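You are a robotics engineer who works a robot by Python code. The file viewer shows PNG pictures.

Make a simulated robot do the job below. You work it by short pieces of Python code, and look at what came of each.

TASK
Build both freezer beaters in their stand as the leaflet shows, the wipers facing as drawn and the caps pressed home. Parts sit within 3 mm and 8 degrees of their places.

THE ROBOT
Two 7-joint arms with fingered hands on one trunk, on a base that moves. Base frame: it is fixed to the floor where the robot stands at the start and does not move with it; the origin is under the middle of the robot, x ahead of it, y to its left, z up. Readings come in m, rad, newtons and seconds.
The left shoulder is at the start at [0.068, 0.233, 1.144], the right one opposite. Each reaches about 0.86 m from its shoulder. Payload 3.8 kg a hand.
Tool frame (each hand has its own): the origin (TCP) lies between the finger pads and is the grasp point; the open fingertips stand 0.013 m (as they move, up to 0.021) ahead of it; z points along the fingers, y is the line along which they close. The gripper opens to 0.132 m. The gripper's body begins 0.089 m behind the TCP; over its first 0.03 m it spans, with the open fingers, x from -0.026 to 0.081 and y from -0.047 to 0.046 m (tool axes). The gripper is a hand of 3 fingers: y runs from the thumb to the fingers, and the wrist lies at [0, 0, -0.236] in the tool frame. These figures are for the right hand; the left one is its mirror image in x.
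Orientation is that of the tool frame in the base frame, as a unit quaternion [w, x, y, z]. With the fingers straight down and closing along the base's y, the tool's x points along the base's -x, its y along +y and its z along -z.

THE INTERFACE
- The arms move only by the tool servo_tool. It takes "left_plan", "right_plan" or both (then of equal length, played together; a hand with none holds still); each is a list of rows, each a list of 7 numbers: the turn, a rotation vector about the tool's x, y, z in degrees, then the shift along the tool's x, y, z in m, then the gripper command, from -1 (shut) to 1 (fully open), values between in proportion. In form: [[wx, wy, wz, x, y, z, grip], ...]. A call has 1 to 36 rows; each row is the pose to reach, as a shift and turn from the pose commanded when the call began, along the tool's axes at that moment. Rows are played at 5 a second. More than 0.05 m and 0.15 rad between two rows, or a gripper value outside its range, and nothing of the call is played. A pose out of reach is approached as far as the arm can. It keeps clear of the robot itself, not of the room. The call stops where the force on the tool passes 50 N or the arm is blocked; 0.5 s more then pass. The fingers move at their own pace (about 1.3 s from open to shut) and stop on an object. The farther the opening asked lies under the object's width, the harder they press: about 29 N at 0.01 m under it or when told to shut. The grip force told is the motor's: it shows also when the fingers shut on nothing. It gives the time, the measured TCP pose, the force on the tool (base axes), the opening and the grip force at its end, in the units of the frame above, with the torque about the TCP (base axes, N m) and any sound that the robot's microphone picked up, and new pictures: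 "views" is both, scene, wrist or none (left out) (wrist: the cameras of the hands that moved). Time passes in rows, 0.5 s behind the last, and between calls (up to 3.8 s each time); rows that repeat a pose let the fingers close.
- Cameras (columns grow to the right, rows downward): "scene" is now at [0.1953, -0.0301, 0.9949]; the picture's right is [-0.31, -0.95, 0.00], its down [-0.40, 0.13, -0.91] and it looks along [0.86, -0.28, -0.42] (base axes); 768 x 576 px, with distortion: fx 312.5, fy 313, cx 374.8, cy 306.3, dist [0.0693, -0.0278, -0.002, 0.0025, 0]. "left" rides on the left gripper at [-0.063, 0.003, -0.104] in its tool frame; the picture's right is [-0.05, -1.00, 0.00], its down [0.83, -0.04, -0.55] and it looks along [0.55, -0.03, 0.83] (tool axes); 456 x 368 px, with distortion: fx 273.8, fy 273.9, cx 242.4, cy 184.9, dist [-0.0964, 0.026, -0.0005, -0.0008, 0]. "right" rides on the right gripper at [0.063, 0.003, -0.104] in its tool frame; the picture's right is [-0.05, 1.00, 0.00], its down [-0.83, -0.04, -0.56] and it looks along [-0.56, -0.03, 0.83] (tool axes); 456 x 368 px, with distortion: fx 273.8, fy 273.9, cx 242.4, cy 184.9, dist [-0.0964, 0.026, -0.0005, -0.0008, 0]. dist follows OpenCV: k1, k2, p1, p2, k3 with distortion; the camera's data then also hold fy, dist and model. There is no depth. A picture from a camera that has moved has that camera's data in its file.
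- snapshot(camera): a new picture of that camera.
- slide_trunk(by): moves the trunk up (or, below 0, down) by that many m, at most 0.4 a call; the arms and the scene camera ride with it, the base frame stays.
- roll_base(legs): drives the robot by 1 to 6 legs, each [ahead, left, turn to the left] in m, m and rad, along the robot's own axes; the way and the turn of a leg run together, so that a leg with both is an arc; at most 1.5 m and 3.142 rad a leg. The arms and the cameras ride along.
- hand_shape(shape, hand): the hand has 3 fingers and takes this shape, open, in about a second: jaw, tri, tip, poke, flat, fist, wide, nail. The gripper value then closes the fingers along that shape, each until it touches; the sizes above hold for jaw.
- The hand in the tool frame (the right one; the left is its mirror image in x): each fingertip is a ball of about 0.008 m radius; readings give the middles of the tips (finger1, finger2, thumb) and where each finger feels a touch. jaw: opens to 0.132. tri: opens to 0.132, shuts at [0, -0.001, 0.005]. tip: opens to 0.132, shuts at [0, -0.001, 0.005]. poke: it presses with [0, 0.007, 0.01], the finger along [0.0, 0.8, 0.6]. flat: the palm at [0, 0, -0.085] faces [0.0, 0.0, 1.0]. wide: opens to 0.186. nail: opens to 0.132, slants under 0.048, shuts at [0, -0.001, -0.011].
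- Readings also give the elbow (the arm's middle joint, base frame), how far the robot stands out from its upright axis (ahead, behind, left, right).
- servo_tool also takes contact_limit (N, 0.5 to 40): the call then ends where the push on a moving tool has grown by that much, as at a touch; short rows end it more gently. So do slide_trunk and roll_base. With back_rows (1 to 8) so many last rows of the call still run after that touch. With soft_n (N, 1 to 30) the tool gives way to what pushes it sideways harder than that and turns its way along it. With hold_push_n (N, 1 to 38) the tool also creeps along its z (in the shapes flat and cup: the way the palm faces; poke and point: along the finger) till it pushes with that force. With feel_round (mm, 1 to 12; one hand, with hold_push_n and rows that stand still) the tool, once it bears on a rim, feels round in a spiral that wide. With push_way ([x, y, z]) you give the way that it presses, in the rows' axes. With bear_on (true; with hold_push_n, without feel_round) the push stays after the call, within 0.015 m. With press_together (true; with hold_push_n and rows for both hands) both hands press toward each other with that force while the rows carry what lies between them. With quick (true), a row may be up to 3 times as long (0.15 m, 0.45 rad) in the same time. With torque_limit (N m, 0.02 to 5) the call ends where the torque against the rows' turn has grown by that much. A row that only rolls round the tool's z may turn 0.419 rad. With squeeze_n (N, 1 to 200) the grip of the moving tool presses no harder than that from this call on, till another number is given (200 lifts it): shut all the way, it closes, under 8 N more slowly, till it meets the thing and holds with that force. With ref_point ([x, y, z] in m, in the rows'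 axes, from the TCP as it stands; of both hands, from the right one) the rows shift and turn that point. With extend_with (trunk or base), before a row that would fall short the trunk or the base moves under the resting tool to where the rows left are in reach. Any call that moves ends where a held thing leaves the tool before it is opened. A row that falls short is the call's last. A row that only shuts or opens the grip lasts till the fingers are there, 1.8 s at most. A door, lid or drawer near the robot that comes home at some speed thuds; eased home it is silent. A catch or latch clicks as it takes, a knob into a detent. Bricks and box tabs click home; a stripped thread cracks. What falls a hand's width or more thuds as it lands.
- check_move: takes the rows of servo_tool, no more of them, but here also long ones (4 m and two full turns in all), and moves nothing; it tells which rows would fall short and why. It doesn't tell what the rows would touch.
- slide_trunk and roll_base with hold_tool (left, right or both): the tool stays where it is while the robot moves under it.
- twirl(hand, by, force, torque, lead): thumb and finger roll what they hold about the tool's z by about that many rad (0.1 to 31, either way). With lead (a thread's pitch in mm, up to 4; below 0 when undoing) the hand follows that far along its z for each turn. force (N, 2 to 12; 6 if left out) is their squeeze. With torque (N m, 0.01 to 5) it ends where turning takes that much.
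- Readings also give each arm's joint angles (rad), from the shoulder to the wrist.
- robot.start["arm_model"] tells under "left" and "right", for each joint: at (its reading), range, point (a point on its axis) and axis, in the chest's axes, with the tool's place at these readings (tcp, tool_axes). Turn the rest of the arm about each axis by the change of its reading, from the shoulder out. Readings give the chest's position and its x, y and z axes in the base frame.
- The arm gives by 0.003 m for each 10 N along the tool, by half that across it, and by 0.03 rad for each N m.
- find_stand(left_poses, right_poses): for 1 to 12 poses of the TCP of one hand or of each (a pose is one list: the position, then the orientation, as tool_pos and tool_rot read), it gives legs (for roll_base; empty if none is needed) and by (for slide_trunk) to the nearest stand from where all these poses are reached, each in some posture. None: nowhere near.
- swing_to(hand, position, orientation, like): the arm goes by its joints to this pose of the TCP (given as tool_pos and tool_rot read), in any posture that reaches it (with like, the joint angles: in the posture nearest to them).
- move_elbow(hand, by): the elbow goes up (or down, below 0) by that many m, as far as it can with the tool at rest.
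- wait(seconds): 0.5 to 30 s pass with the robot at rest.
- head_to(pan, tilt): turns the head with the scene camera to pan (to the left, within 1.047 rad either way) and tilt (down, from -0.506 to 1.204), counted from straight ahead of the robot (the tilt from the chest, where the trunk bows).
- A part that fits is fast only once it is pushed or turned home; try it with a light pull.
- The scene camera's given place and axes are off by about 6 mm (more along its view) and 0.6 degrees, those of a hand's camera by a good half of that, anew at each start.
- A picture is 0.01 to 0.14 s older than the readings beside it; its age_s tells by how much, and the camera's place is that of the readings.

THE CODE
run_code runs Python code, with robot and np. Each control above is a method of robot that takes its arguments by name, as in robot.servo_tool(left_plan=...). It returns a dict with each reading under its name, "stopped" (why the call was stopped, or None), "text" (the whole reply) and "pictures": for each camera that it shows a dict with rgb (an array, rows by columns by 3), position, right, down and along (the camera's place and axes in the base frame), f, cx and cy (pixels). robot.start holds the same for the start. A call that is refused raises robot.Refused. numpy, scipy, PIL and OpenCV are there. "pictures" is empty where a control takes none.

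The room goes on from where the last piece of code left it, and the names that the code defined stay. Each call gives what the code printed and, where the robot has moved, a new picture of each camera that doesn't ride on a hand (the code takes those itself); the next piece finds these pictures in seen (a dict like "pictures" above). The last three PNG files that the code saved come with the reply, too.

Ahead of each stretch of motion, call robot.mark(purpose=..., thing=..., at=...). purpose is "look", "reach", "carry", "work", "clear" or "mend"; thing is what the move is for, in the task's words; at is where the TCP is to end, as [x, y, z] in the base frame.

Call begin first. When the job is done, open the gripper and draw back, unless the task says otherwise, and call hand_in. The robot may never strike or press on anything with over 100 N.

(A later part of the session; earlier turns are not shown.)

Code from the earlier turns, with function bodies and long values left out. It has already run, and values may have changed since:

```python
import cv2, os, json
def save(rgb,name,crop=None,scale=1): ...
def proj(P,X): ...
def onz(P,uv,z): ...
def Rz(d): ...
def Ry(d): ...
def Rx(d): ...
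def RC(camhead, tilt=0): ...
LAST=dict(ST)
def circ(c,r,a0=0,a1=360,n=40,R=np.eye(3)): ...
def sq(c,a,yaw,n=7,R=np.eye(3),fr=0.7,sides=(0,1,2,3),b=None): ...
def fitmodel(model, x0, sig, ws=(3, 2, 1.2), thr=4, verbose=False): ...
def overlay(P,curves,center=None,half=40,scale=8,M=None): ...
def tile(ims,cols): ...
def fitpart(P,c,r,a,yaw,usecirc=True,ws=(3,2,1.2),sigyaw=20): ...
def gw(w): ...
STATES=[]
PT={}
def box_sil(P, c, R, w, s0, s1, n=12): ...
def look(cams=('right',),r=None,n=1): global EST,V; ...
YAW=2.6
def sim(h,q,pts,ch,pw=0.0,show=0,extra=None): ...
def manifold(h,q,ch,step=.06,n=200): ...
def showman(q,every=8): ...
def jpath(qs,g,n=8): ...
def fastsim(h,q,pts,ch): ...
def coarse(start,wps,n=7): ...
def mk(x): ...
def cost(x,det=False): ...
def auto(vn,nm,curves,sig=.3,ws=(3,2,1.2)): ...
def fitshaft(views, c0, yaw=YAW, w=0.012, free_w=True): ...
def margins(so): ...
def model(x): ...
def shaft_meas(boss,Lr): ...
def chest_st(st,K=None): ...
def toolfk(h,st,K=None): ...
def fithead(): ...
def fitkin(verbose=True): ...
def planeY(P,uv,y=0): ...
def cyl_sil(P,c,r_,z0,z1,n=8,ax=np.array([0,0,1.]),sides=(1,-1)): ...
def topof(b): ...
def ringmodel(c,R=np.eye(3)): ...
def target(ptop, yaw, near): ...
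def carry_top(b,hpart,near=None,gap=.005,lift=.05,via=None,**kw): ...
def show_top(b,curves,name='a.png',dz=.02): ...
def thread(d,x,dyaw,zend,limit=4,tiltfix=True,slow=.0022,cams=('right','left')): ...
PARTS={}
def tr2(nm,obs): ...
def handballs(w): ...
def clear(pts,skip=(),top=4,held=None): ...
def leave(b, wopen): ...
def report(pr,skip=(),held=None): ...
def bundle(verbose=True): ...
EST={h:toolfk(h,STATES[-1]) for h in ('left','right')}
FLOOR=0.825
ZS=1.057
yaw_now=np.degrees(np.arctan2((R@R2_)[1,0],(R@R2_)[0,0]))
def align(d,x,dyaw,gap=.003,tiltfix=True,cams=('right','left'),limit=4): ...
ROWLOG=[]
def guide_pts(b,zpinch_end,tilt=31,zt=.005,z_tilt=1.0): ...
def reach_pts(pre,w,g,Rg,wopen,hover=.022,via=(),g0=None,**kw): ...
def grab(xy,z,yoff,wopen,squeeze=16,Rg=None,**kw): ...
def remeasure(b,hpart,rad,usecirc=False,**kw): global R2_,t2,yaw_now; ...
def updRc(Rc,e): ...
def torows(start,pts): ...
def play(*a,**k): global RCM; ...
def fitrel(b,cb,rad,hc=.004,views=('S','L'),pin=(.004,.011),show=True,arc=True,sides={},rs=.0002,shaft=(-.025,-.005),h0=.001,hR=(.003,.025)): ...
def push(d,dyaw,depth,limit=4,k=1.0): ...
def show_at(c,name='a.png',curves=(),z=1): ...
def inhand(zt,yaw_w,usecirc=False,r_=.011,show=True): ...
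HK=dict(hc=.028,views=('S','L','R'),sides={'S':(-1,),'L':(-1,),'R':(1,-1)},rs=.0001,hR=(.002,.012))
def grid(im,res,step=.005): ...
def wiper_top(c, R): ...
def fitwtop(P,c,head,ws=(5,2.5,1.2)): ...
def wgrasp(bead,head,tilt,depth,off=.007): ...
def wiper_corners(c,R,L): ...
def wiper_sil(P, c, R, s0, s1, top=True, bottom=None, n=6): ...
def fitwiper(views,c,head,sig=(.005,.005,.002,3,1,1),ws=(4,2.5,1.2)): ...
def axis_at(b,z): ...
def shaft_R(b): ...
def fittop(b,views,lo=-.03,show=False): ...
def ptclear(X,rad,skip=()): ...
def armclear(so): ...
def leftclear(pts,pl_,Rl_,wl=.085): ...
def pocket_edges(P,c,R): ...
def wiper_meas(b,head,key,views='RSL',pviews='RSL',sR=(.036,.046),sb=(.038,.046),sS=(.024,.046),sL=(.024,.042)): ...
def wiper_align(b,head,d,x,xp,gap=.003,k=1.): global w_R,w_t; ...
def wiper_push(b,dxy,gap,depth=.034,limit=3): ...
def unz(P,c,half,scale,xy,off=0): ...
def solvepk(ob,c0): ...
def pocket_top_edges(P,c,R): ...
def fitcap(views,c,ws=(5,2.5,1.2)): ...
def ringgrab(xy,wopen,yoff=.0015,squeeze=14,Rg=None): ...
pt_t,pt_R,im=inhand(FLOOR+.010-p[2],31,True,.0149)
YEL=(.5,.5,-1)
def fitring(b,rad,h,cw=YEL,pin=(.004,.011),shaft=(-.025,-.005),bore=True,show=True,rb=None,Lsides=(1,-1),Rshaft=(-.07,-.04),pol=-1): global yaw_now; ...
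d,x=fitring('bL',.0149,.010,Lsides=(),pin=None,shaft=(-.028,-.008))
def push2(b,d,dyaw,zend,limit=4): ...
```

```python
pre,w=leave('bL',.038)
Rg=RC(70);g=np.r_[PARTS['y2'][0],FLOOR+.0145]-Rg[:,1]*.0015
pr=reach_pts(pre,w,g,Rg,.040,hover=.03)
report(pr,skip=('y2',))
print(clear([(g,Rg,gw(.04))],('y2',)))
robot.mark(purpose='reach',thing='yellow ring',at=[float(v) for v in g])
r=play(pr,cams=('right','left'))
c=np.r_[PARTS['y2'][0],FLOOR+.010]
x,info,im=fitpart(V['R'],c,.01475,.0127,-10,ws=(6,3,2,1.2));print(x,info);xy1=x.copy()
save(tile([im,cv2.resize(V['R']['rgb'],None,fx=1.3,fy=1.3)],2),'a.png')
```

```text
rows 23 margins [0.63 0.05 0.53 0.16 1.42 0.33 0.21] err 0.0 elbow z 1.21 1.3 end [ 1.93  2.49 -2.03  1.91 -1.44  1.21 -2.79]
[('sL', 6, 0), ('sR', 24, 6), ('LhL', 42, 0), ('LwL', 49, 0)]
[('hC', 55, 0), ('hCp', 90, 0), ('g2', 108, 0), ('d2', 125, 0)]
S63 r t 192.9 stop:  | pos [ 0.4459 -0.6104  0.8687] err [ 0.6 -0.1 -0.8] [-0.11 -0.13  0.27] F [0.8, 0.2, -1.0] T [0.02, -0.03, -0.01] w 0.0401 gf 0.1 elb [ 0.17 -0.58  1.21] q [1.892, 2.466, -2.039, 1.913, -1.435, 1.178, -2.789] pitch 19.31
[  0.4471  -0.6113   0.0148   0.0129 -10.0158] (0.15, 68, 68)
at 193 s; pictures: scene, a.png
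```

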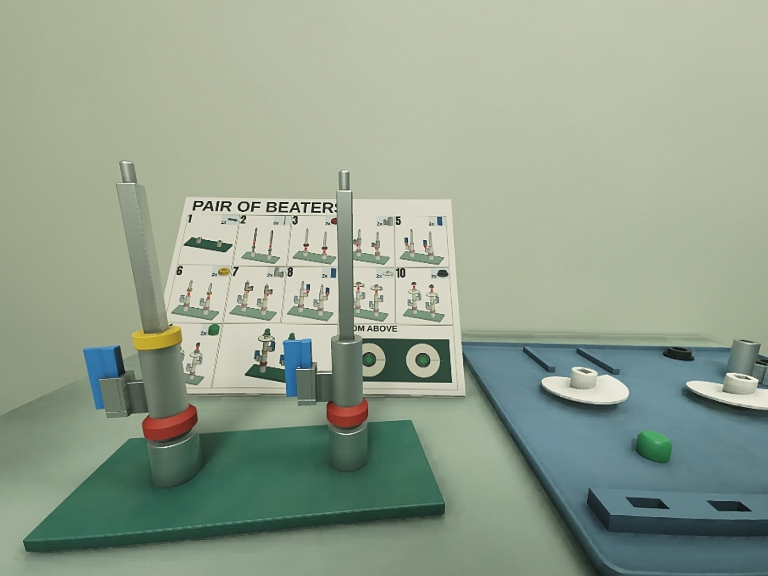

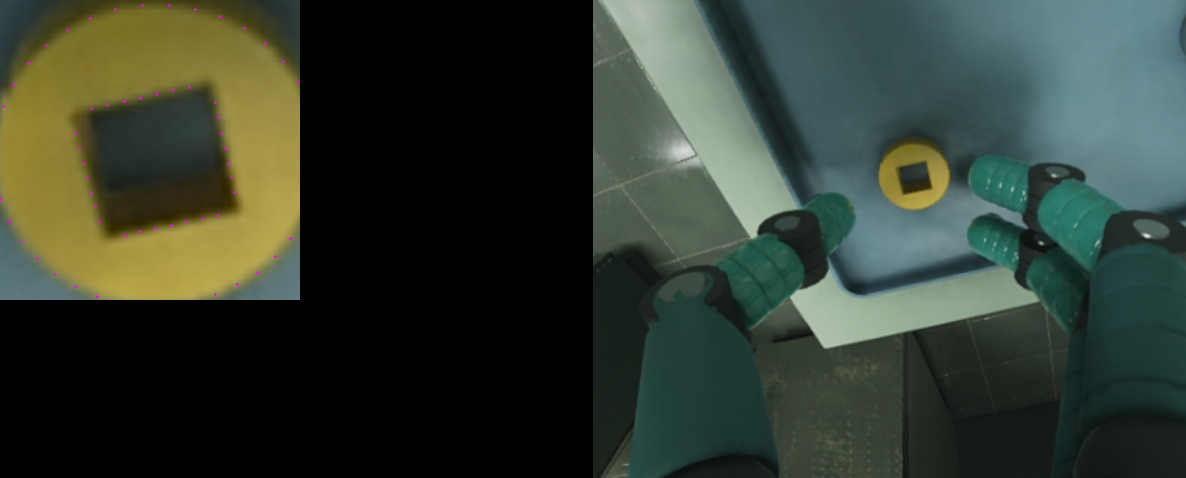

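```python
p,R=EST['right']
rim=[onz(V['R'],uv,FLOOR+.004) for uv in ((162,150),(185,195))];dd=[R.T@(a-p) for a in rim];print(np.round(dd,3))
for b in ('bL','bR'): fittop(b,[V['S'],V['L']])
if min(-a[1] for a in dd)>.04:
    r=ringgrab(xy1[:2],.038,Rg=RC(70))
    p,R=EST['right'];x,info,im=fitpart(V['R'],np.r_[xy1[:2],FLOOR+.010],.01475,.0127,-10);e=R.T@(np.r_[x[:2],FLOOR+.01]-p);print(x,info,e)
    if abs(p[2]-FLOOR-.0145)<.002 and abs(e[0])<.004 and abs(e[1]-.0015)<.004:
        r=play([(p,R,-1)]*3,squeeze_n=14,hold_push_n=3)
        p,R=EST['right'];pt_t,pt_R,im=inhand(FLOOR+.010-p[2],-10,True,.0149)
        save(tile([im,V['R']['rgb']],2),'a.png',scale=1.5)
        PARTS.pop('y2');PARTS['yL']=(PT['bL'][:2]+[0,.002],.015,.951,0)
        pr=carry_top('bR',.010,near=RC(80));print(clear(pr,held=.03),np.round(pr[-1][0],4))
```

```text
[[-0.008 -0.049  0.04 ]
 [-0.042 -0.041  0.04 ]]
bL top [0.5451 0.1081] off boss mm [0.6 4.4] (0.33, 64, 64)
bR top [ 0.5511 -0.0364] off boss mm [ 0.4 -0.1] (0.21, 63, 64)
S64 r t 195.2 stop: stopped in row 7 (right hand): the force on the tool changed | pos [ 0.4447 -0.6097  0.8393] err [-1.   1.1  1.8] [-0.21 -0.21  0.28] F [0.3, -1.2, 0.9] T [-0.03, -0.01, 0.01] w 0.0388 gf 0.0 elb [ 0.19 -0.58  1.23] q [1.775, 2.396, -2.084, 1.908, -1.403, 1.009, -2.786] pitch 19.34
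  >> right_touch: [-, [-0.0108, 0.0276, 0.0155], -]
TCP over floor 14.3
[ 0.447  -0.6115  0.0149  0.0129 -9.9956] (0.19, 68, 68) [-0.0009  0.0028  0.0044]
S65 r t 196.6 stop:  | pos [ 0.4446 -0.6091  0.8398] err [-0.1  0.6  0.4] [ 0.06 -0.   -0.12] F [-0.8, 0.3, 2.3] T [0.0, 0.04, -0.01] w 0.0219 gf 14.0 elb [ 0.19 -0.58  1.23] q [1.773, 2.396, -2.082, 1.909, -1.401, 1.009, -2.784] pitch 19.33
  >> right_mean force: [-0.98, 0.0, 3.76] | right_touch: [[0.0077, 0.0137, 0.0048], [-0.0087, 0.0135, 0.0061], [0.0, -0.0142, 0.0051]]
in hand [-1.1  1.7  4.8] yaw -12.3 side 12.9 (0.2, 57, 68)
rows 19 margins [0.77 0.1  0.52 0.2  1.47 0.26 0.21] err 0.0 elbow z 1.23 1.28 end [ 2.19  0.99 -1.28  1.77 -1.15  1.71 -1.51]
[('sR', 14, 18), ('hC', 60, 0), ('w4_2', 75, 5), ('g2', 78, 3)] [ 0.5495 -0.0352  1.0908]
at 197 s; pictures: scene, a.png
```

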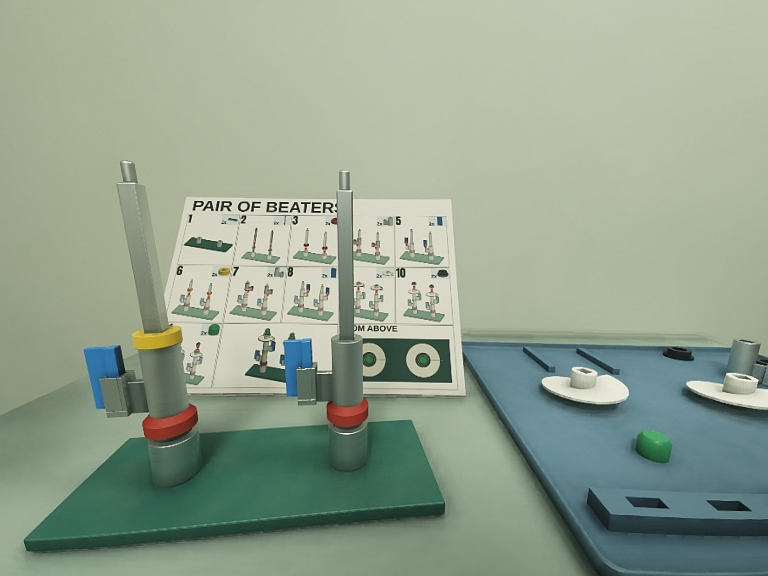

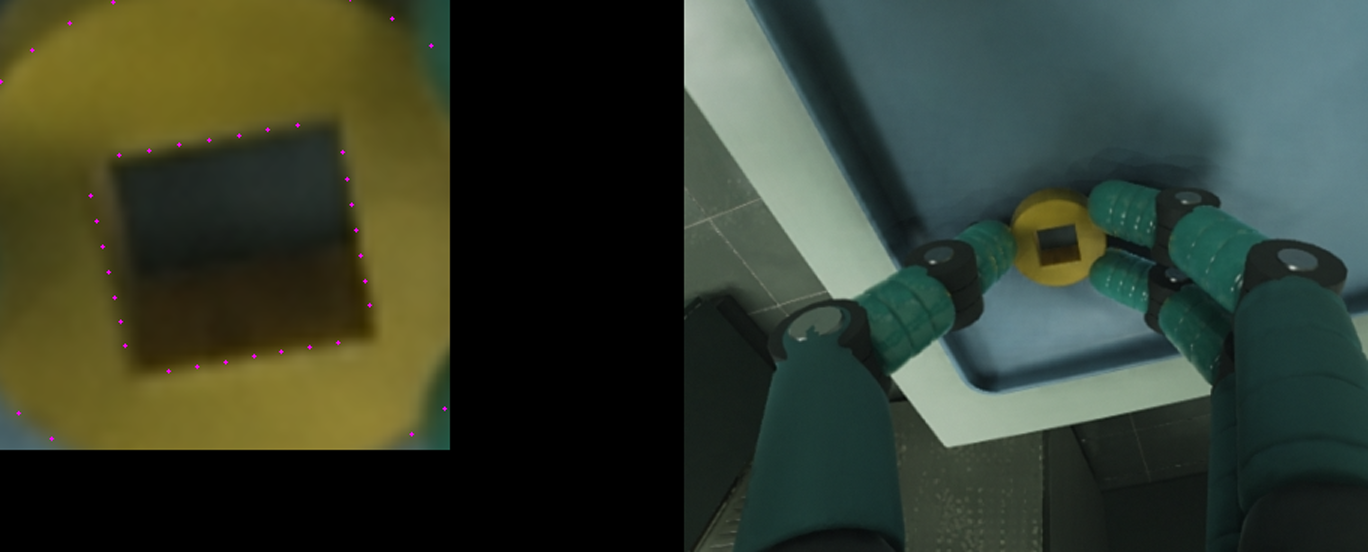

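```python
robot.mark(purpose='carry',thing='yellow ring',at=[float(PT['bR'][0]),float(PT['bR'][1]),.992])
r=play(pr,cams=('right','left'))
d,x=fitring('bR',.0149,.010,Lsides=())
```

```text
S66 r t 200.9 stop:  | pos [ 0.5516 -0.0369  1.0898] err [ 2.2 -1.7 -0.9] [-0.12  0.22 -0.04] F [0.9, 0.6, 0.3] T [-0.01, 0.02, 0.05] w 0.0215 gf 14.2 elb [ 0.51 -0.33  1.28] q [2.204, 0.997, -1.299, 1.763, -1.145, 1.703, -1.515] pitch 19.65
  >> right_touch: [[0.0081, 0.014, 0.0049], [-0.0089, 0.0137, 0.0044], [0.0003, -0.0131, 0.0034]]
part-pin mm [ 3.01 -1.24 19.06] tilt [0.  0.8] yaw 4.8 pin-known [-0.68  0.08] fit-guess [0.16 0.53 0.99] (0.4, 140, 154)
at 201 s; pictures: scene, a.png
```

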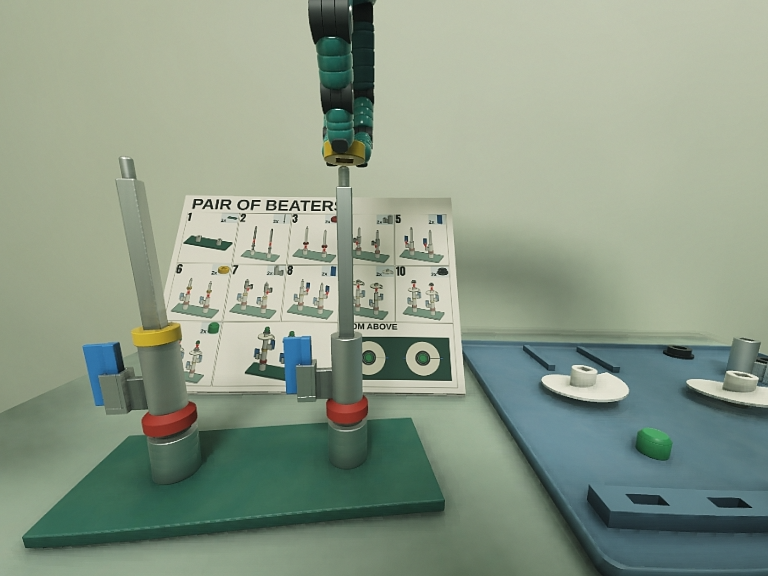

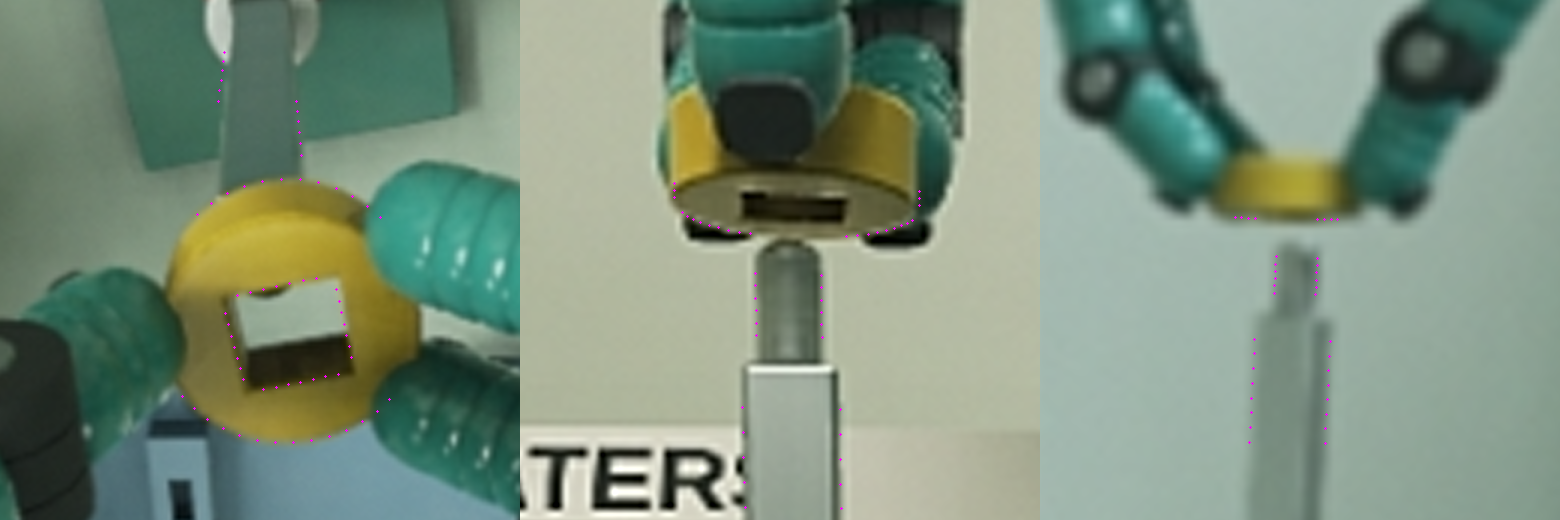

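```python
r=align(np.array([.0023,-.0013,d[2]]),x,YAW-yaw_now,gap=.003)
d,x=fitring('bR',.0149,.010,Lsides=(),pin=None,shaft=(-.028,-.008))
```

```text
S67 r t 202.4 stop:  | pos [ 0.5482 -0.0349  1.0734] err [-1.   0.5 -0.4] [ 0.35 -0.03 -0.1 ] F [-0.2, -0.1, 0.1] T [-0.03, 0.02, 0.02] w 0.0215 gf 14.5 elb [ 0.52 -0.33  1.27] q [2.183, 1.0, -1.309, 1.812, -1.175, 1.663, -1.445] pitch 19.65
  >> right_touch: [[0.0082, 0.0146, 0.0051], [-0.0087, 0.0136, 0.0044], [0.0, -0.0133, 0.0052]]
part-pin mm [0.63 0.75 2.63] tilt [ 1.  -0.4] yaw 0.7 pin-known [-1.43 -0.03] fit-guess [0.45 0.54 0.98] (0.34, 117, 130)
at 202 s; pictures: scene, a.png
```

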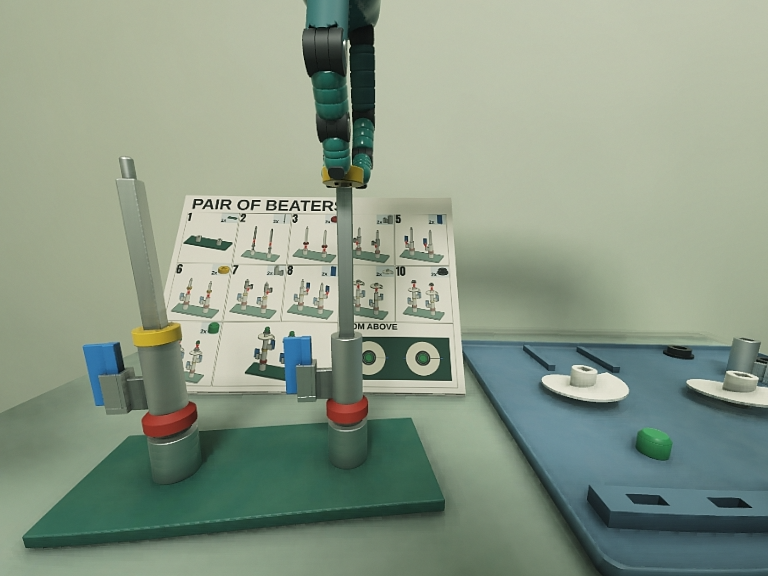

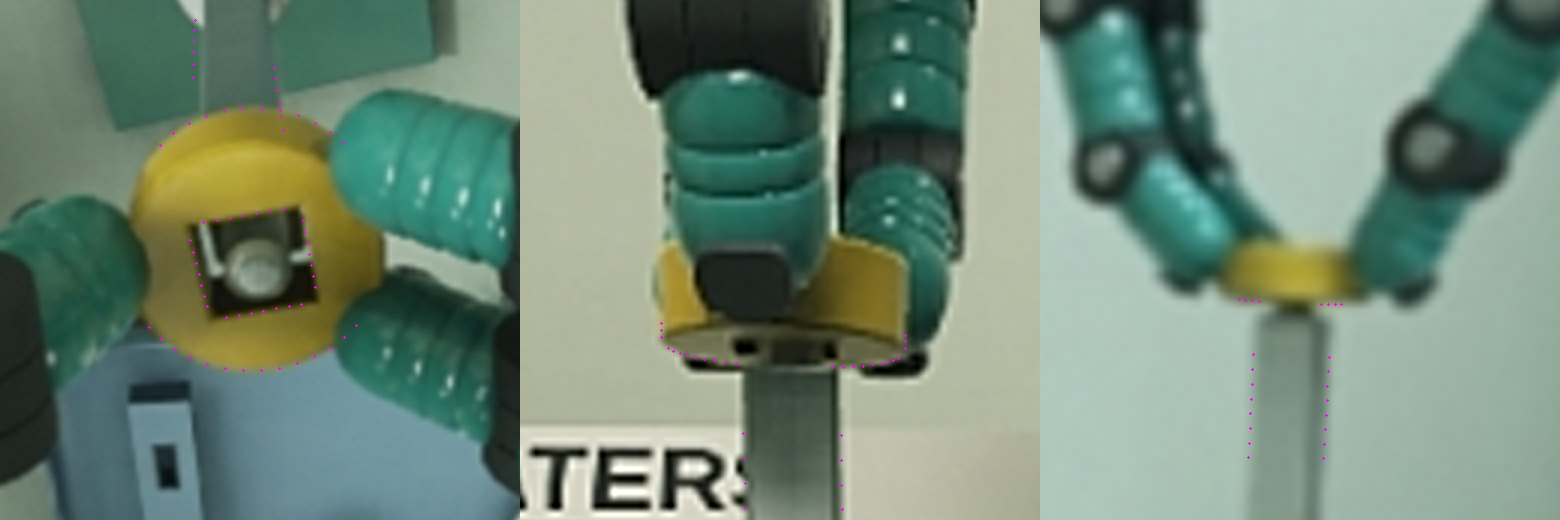

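```python
r=push2('bR',np.array([-.00035,.00065,.0027]),.3,.992)
show_at(np.r_[topof('bR')[:2],EST['right'][0][2]-.005])
```

```text
S68 r t 207.0 stop:  | pos [ 0.5491 -0.035   0.9909] err [ 0.6  0.6 -1.1] [-0.05  0.03 -0.27] F [-0.2, -0.5, 0.0] T [-0.01, -0.01, 0.0] w 0.0215 gf 14.5 elb [ 0.53 -0.33  1.23] q [2.019, 0.979, -1.37, 1.906, -1.328, 1.525, -1.403] pitch 18.74
  >> right_touch: [[0.0086, 0.0138, 0.0048], [-0.0087, 0.014, 0.0057], [0.0001, -0.0126, 0.004]]
bottom below shoulder 79.8
at 207 s; pictures: scene, a.png
```

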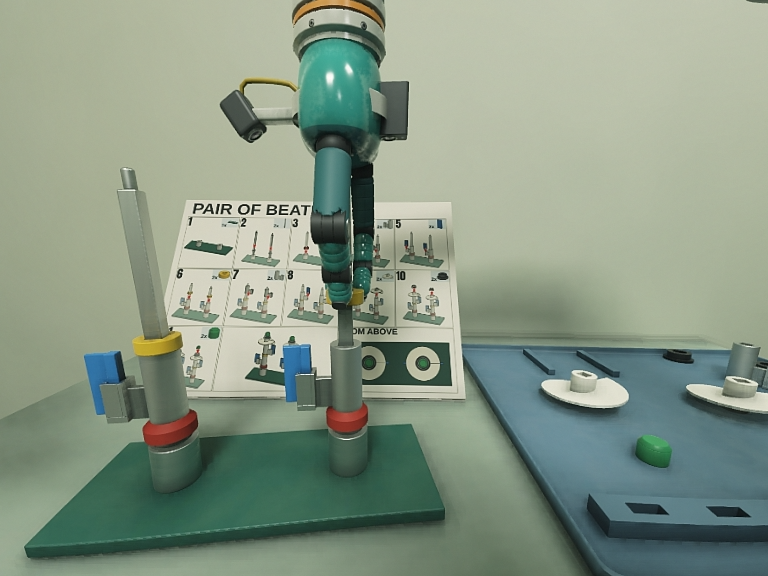

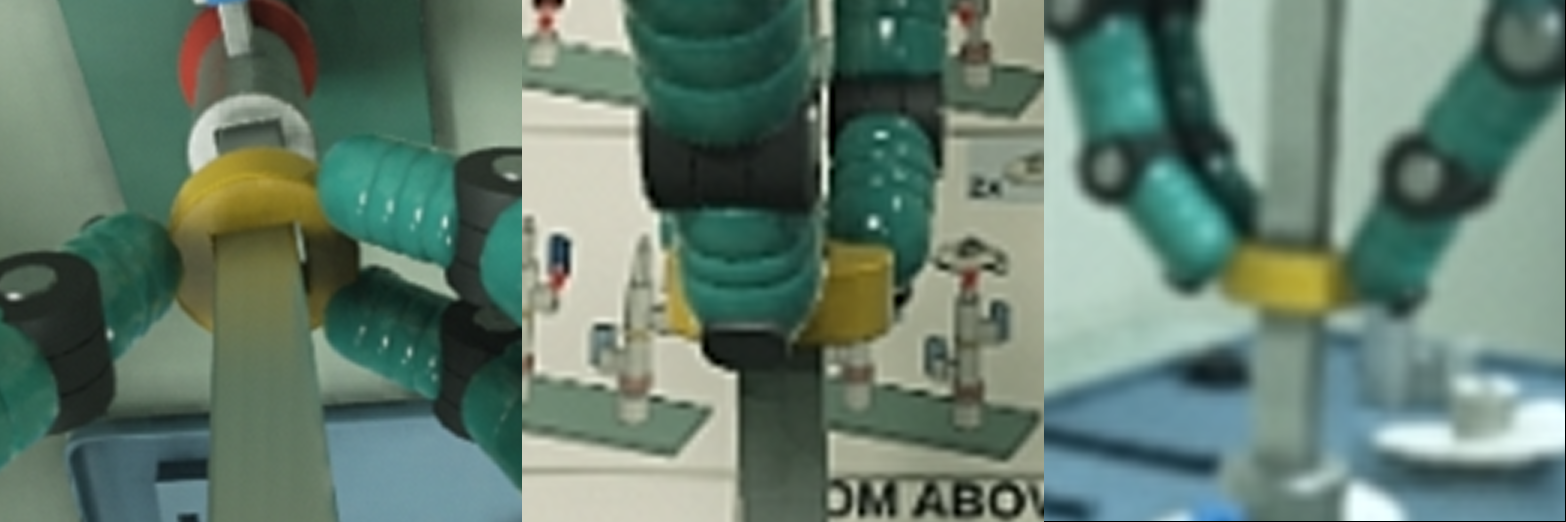

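```python
for i,L_ in enumerate(ROWLOG):
    if L_['h']!='right': continue
    p_,R_,g_=L_['pts'][-1]
    print(i,np.round(p_,3),'H',round(np.degrees(np.arctan2(R_[1,0],R_[0,0]))),'tilt',round(np.degrees(np.arccos(-R_[2,2]))),'g',round((g_+1)*.066,3),L_['kw'],(L_['stopped'] or '')[:20])
```

```text
0 [ 0.552 -0.037  1.075] H -85 tilt 3 g 0.0 {} 
1 [ 0.552 -0.036  1.046] H -86 tilt 3 g 0.0 {'contact_limit': 3} 
2 [ 0.553 -0.038  0.993] H -84 tilt 32 g 0.0 {'squeeze_n': 7, 'contact_limit': 10} 
3 [ 0.553 -0.04   0.892] H -84 tilt 32 g 0.0 {} 
4 [ 0.436 -0.523  0.897] H -135 tilt 0 g 0.044 {'squeeze_n': 16} 
5 [ 0.438 -0.524  0.876] H -135 tilt 0 g 0.0 {'squeeze_n': 16} 
6 [0.545 0.101 1.125] H -124 tilt 0 g 0.0 {} 
7 [0.545 0.101 1.11 ] H -124 tilt 2 g 0.0 {'contact_limit': 4} 
8 [0.545 0.101 1.061] H -124 tilt 2 g 0.0 {'contact_limit': 4} 
9 [0.544 0.099 0.937] H -125 tilt 33 g 0.0 {'squeeze_n': 8} 
code116:5: RuntimeWarning: invalid value encountered in arccos
  print(i,np.round(p_,3),'H',round(np.degrees(np.arctan2(R_[1,0],R_[0,0]))),'tilt',round(np.degrees(np.arccos(-R_[2,2]))),'g',round((g_+1)*.066,3),L_['kw'],(L_['stopped'] or '')[:20])
Traceback (most recent call last):
  File "code116", line 5, in <module>
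    print(i,np.round(p_,3),'H',round(np.degrees(np.arctan2(R_[1,0],R_[0,0]))),'tilt',round(np.degrees(np.arccos(-R_[2,2]))),'g',round((g_+1)*.066,3),L_['kw'],(L_['stopped'] or '')[:20])
                                                                                     ~~~~~^^^^^^^^^^^^^^^^^^^^^^^^^^^^^^^^^
ValueError: cannot convert float NaN to integer
at 207 s; pictures: none, as the robot has not moved
```

```python
for i,L_ in list(enumerate(ROWLOG))[10:18]:
    p_,R_,g_=L_['pts'][-1]
    print(i,np.round(p_,3),'H',round(np.degrees(np.arctan2(R_[1,0],R_[0,0]))),'tilt',round(np.degrees(np.arccos(np.clip(-R_[2,2],-1,1)))),'g',round((g_+1)*.066,3),L_['kw'],(L_['stopped'] or '')[:20])
PARTS['yR']=(PT['bR'][:2],.015,.951,0)
pre,w=leave('bR',.040)
for nm,rot in (('hC',-63),('hD',77)):
  for H in (90,66,30,0,-24,-45,-75,-114):
    Rg=RC(H);g=np.r_[PARTS[nm][0],.876]
    pr=reach_pts(pre,w,g,Rg,.042,hover=.022)
    so=sim('right',LAST['right_joint angles'],pr,chest_st(STATES[-1]));print(nm,H,'->',H+rot,end=' ');margins(so);print('      ',clear([(g,Rg,gw(.042))],(nm,)))
```

```text
10 [ 0.51  -0.385  0.9  ] H 3 tilt 0 g 0.04 {'squeeze_n': 16} 
11 [ 0.51  -0.383  0.876] H 3 tilt 0 g 0.0 {'squeeze_n': 16} 
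12 [ 0.552 -0.038  1.129] H 10 tilt 1 g 0.0 {} 
13 [ 0.551 -0.033  1.114] H 9 tilt 1 g 0.0 {'contact_limit': 4} 
14 [ 0.552 -0.033  1.065] H 9 tilt 1 g 0.0 {'contact_limit': 4} 
15 [ 0.554 -0.032  0.94 ] H 9 tilt 30 g 0.0 {'squeeze_n': 9} 
16 [ 0.487 -0.252  0.895] H -97 tilt 20 g 0.026 {'squeeze_n': 16} 
17 [ 0.486 -0.25   0.87 ] H -97 tilt 20 g 0.0 {'squeeze_n': 10} 
hC 90 -> 27 rows 19 margins [0.31 0.34 0.08 0.39 1.3  0.32 0.  ] err 20.6 elbow z 1.17 1.27 end [ 2.66  2.22 -2.48  1.59 -1.56  1.44 -3.  ]
       [('hCp', 7, 0), ('d2', 42, 0), ('hDp', 48, 0), ('hD', 69, 0)]
hC 66 -> 3 rows 19 margins [0.82 0.45 0.83 0.39 1.54 0.32 0.28] err 0.0 elbow z 1.23 1.27 end [ 1.61  2.07 -1.74  1.57 -1.21  1.18 -2.72]
       [('hCp', 7, 0), ('hDp', 47, 0), ('d2', 53, 0), ('hD', 68, 0)]
hC 30 -> -33 rows 19 margins [0.82 0.45 0.81 0.39 1.54 0.32 0.91] err 0.0 elbow z 1.23 1.27 end [ 1.63  2.07 -1.76  1.57 -1.21  1.19 -2.09]
       [('hCp', 7, 0), ('d2', 54, 0), ('hDp', 58, 0), ('g2', 76, 0)]
hC 0 -> -63 rows 19 margins [0.82 0.45 0.79 0.39 1.54 0.33 1.44] err 0.0 elbow z 1.23 1.27 end [ 1.65  2.07 -1.78  1.57 -1.22  1.19 -1.56]
       [('hCp', 11, 0), ('d2', 41, 0), ('d2h', 65, 0), ('hDp', 73, 0)]
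hC -24 -> -87 rows 21 margins [0.82 0.45 0.77 0.39 1.54 0.33 1.57] err 0.0 elbow z 1.23 1.27 end [ 1.67  2.07 -1.79  1.57 -1.22  1.19 -1.14]
       [('hCp', 21, 0), ('d2', 35, 0), ('d2h', 57, 0), ('hDp', 77, 0)]
hC -45 -> -108 rows 24 margins [0.81 0.45 0.76 0.39 1.54 0.33 1.57] err 0.0 elbow z 1.23 1.28 end [ 1.69  2.07 -1.81  1.57 -1.22  1.19 -0.78]
       [('hCp', 23, 0), ('d2', 36, 0), ('d2h', 58, 0), ('hDp', 66, 0)]
hC -75 -> -138 rows 28 margins [0.81 0.45 0.74 0.39 1.54 0.32 1.57] err 0.0 elbow z 1.23 1.28 end [ 1.71  2.07 -1.82  1.57 -1.23  1.2  -0.25]
       [('hCp', 12, 0), ('d2', 46, 0), ('hDp', 51, 0), ('hD', 71, 0)]
hC -114 -> -177 rows 29 margins [0.82 0.91 1.2  0.   1.39 0.   0.  ] err 799.9 elbow z 1.03 1.27 end [ 0.89  1.46  0.13  2.51 -1.    2.01 -3.  ]
       [('hCp', 7, 0), ('hDp', 51, 0), ('d2', 61, 0), ('hD', 74, 0)]
hD 90 -> 167 rows 19 margins [0.82 0.79 1.13 0.58 1.31 0.31 0.  ] err 64.8 elbow z 1.16 1.27 end [ 0.89  1.67 -0.71  1.16 -1.44  1.41 -3.  ]
       [('hDp', 7, 0), ('k1', 42, 0), ('k2', 42, 0), ('hCp', 53, 0)]
hD 66 -> 143 rows 19 margins [0.82 0.79 1.04 0.58 1.54 0.32 0.11] err 0.0 elbow z 1.18 1.27 end [ 1.5   1.6  -1.52  0.87 -1.17  1.37 -2.9 ]
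       [('hDp', 11, 0), ('k2', 33, 0), ('k1', 39, 0), ('d2', 47, 0)]
hD 30 -> 107 rows 19 margins [0.82 0.79 1.   0.58 1.54 0.32 0.73] err 0.0 elbow z 1.18 1.27 end [ 1.53  1.6  -1.56  0.87 -1.15  1.36 -2.27]
       [('hDp', 25, 0), ('k2', 27, 0), ('d2', 42, 0), ('k1', 48, 0)]
hD 0 -> 77 rows 19 margins [0.82 0.79 0.97 0.58 1.54 0.32 1.25] err 0.0 elbow z 1.19 1.27 end [ 1.55  1.6  -1.59  0.87 -1.14  1.36 -1.75]
       [('hDp', 16, 0), ('k2', 28, 0), ('d2', 51, 0), ('k1', 61, 0)]
hD -24 -> 53 rows 21 margins [0.82 0.79 0.95 0.58 1.54 0.32 1.56] err 0.0 elbow z 1.19 1.27 end [ 1.56  1.6  -1.62  0.87 -1.13  1.35 -1.33]
       [('hDp', 8, 0), ('k2', 28, 0), ('k1', 59, 0), ('d2', 62, 0)]
hD -45 -> 32 rows 24 margins [0.82 0.79 0.92 0.58 1.54 0.32 1.57] err 0.0 elbow z 1.19 1.27 end [ 1.58  1.6  -1.64  0.87 -1.12  1.35 -0.97]
       [('hDp', 7, 0), ('k2', 32, 0), ('k1', 50, 0), ('hCp', 54, 0)]
hD -75 -> 2 rows 28 margins [0.81 0.79 0.89 0.58 1.54 0.32 1.57] err 0.0 elbow z 1.19 1.28 end [ 1.6   1.6  -1.68  0.87 -1.1   1.34 -0.45]
       [('hDp', 7, 0), ('k1', 42, 0), ('k2', 43, 0), ('hCp', 51, 0)]
hD -114 -> -37 rows 29 margins [0.82 1.06 1.2  0.   1.39 0.   0.  ] err 859.4 elbow z 1.05 1.27 end [ 0.83  1.2   0.24  2.48 -1.21  2.01 -3.  ]
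       [('hDp', 7, 0), ('d2', 41, 0), ('k2', 41, 0), ('k1', 45, 0)]
at 207 s; pictures: none, as the robot has not moved
```

```python
Rg=RC(62);g=np.r_[PARTS['hC'][0],.876]-Rg[:,1]*.002
pr=reach_pts(pre,w,g,Rg,.040,hover=.024);report(pr,skip=('hC',))
robot.mark(purpose='reach',thing='upper holder',at=[float(v) for v in g])
r=play(pr,cams=('right','left'))
c=np.r_[PARTS['hC'][0],.880]
x,info,im=fitpart(V['R'],c,.013,.0127,-24,ws=(6,3,2,1.2));print(x,info);xy1=x.copy()
save(tile([im,cv2.resize(V['R']['rgb'],None,fx=2,fy=2)],2),'a.png')
for b in ('bL','bR'): fittop(b,[V['S'],V['L']])
```

```text
rows 19 margins [0.82 0.44 0.82 0.39 1.54 0.32 0.36] err 0.0 elbow z 1.23 1.27 end [ 1.62  2.07 -1.74  1.58 -1.21  1.19 -2.64]
[('sR', 3, 0), ('yR', 30, 0), ('hCp', 31, 18), ('LhR', 40, 0)]
S69 r t 212.0 stop:  | pos [ 0.5723 -0.601   0.9005] err [-1.1 -1.7  0.5] [-0.17  0.33  0.35] F [-0.4, -0.3, -0.2] T [0.03, 0.01, -0.01] w 0.0398 gf 0.1 elb [ 0.29 -0.57  1.24] q [1.581, 2.084, -1.693, 1.58, -1.203, 1.199, -2.653] pitch 19.4
[  0.5759  -0.6008   0.0124   0.0134 -24.7775] (0.24, 68, 68)
bL top [0.5442 0.1077] off boss mm [-0.3  4. ] (0.38, 64, 64)
bR top [ 0.5497 -0.0363] off boss mm [-1.  0.] (0.2, 62, 64)
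at 212 s; pictures: scene, a.png
```

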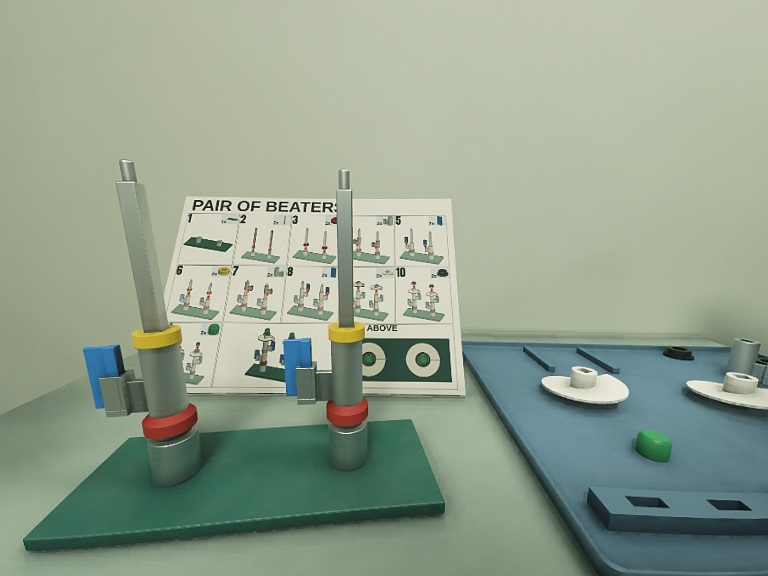

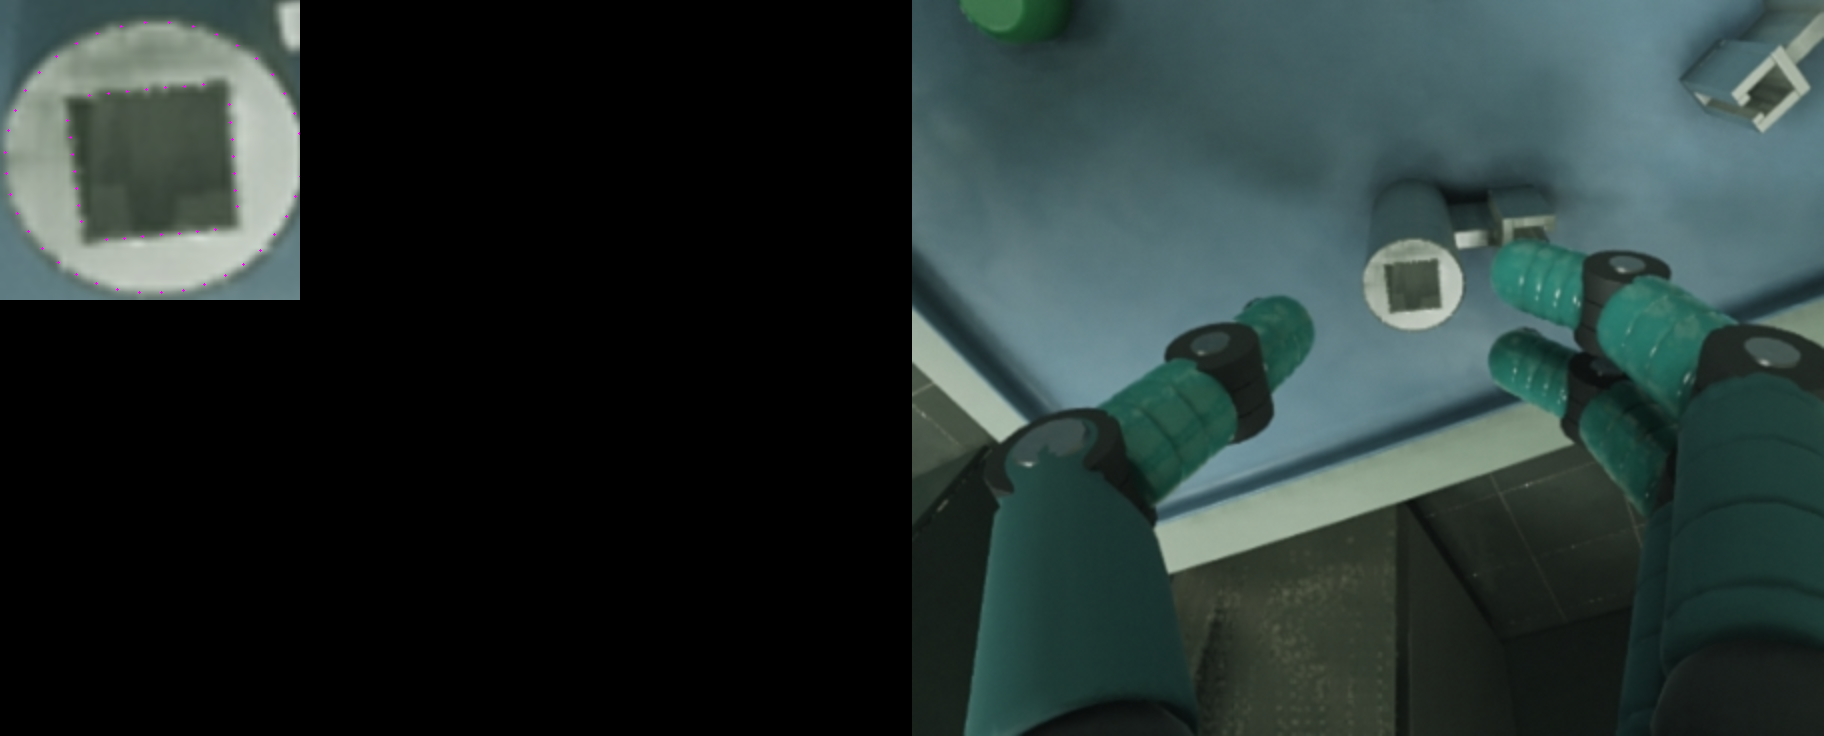

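```python
r=grab(xy1[:2],.876,.002,.040,16,Rg=RC(62))
p,R=EST['right'];pt_t,pt_R,im=inhand(.880-p[2],-24.8,False,.0124)
save(tile([im,V['R']['rgb']],2),'a.png',scale=1.5)
PARTS.pop('hC');PARTS.pop('hCp')
pr=carry_top('bL',.055,near=RC(0));print(clear(pr,held=.025),leftclear(pr,*EST['left']),np.round(pr[-1][0],4))
def partpath(pr,loc,rad,skip=()):
    X=np.vstack([p_+np.array(loc)@R_.T for p_,R_,_ in pr[2:]]);return ptclear(X,rad,skip)
Rw=R@pt_R;print(np.degrees(np.arctan2(Rw[1,0],Rw[0,0])),np.degrees(np.arctan2((pr[-1][1]@pt_R)[1,0],(pr[-1][1]@pt_R)[0,0])))
loc=[pt_t+pt_R@[a,0,-.055+.005] for a in (0,.0335)];print(partpath(pr,loc,.005))
```

```text
S70 r t 214.8 stop:  | pos [ 0.5749 -0.5992  0.8775] err [0.8 0.7 1.5] [-0.04 -0.35 -0.14] F [0.7, 0.1, -0.1] T [0.0, 0.0, 0.02] w 0.0167 gf 10.3 elb [ 0.3  -0.57  1.23] q [1.55, 2.058, -1.73, 1.583, -1.192, 1.114, -2.644] pitch 19.4
  >> right_mean force: [0.1, -0.07, -0.05] | right_touch: [[0.0081, 0.0112, 0.005], [-0.0105, 0.0118, 0.0047], [-0.0015, -0.011, 0.0032]]
in hand [-1.8  2.1 -2.5] yaw -25.0 side 13.6 (0.22, 26, 28)
rows 22 margins [0.64 0.43 0.85 0.46 1.6  0.14 0.36] err 0.0 elbow z 1.23 1.3 end [ 2.33  0.53 -1.3   1.21 -1.17  1.78 -0.06]
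[('sL', 46, 21), ('d2', 57, 0), ('sR', 60, 16), ('hDp', 61, 0)] 169 [0.546  0.1097 1.1285]
-24.967571881597127 -87.40000000000002
[('sL', 4, 38), ('sR', 21, 31), ('d2', 55, 1)]
at 215 s; pictures: scene, a.png
```

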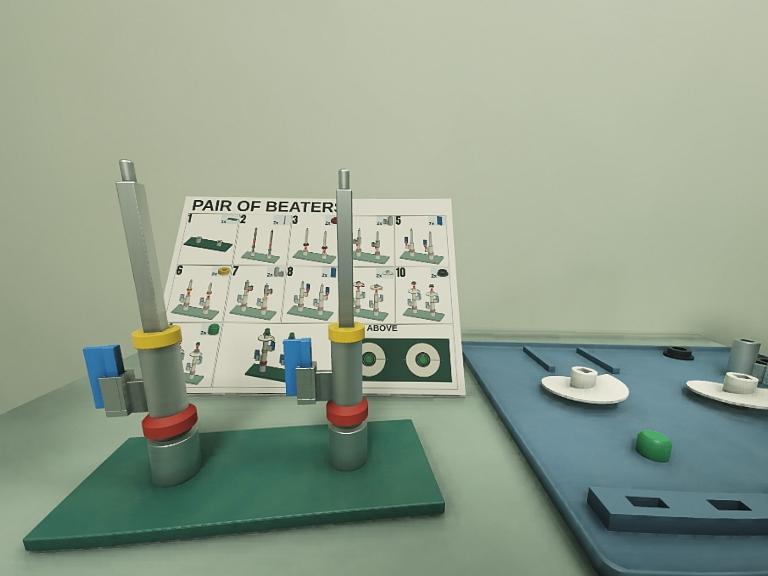

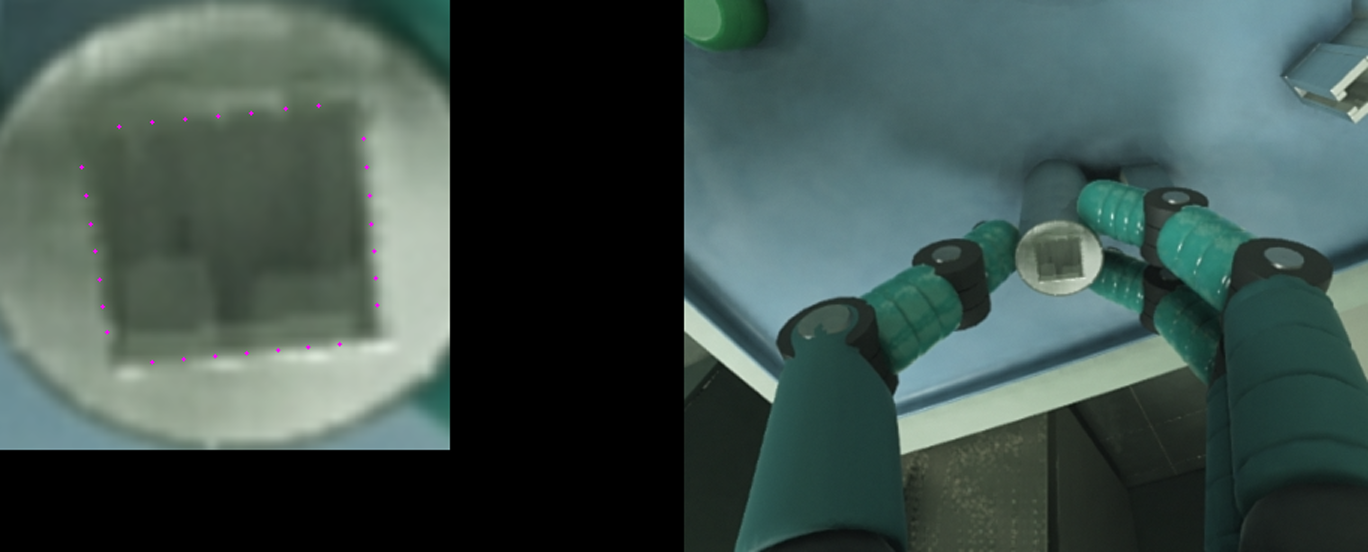

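```python
pr=carry_top('bL',.055,near=RC(0),gap=.007)
robot.mark(purpose='carry',thing='upper holder',at=[float(PT['bL'][0]),float(PT['bL'][1]),1.004])
r=play(pr,cams=('right','left'))
HK2=dict(hc=.028,views=('S','L','R'),sides={'S':(1,),'L':(1,-1),'R':(1,)},rs=.0001,hR=(.002,.012))
print(HK)
d,x=remeasure('bL',.055,.0124,False,**HK2);print(yaw_now)
```

```text
rows 22 margins [0.64 0.43 0.85 0.46 1.6  0.14 0.36] err 0.0 elbow z 1.23 1.3 end [ 2.33  0.53 -1.3   1.21 -1.17  1.79 -0.06]
S71 r t 219.6 stop:  | pos [0.5448 0.111  1.1298] err [-1.2  1.3 -0.6] [ 0.19 -0.16 -0.07] F [-0.7, -0.3, -2.7] T [0.04, 0.03, -0.01] w 0.0165 gf 16.2 elb [ 0.49 -0.17  1.3 ] q [2.33, 0.527, -1.34, 1.216, -1.145, 1.749, -0.07] pitch 18.47
  >> right_touch: [[0.0074, 0.0107, 0.005], [-0.0099, 0.0133, 0.0047], [-0.0006, -0.0094, 0.0038]]
{'hc': 0.028, 'views': ('S', 'L', 'R'), 'sides': {'S': (-1,), 'L': (-1,), 'R': (1, -1)}, 'rs': 0.0001, 'hR': (0.002, 0.012)}
in hand [-1.8  3.  -2.5] yaw 3.6 side 12.9 (0.27, 28, 28)
part-pin mm [ 1.5   3.04 20.15] tilt [ 7.3 -8.4] r 13.1 pin-known [0.59 0.35] fit-guess [ 3.29  3.04 -0.22] (0.45, 104, 119)
3.597983701910678
at 220 s; pictures: scene, a.png
```

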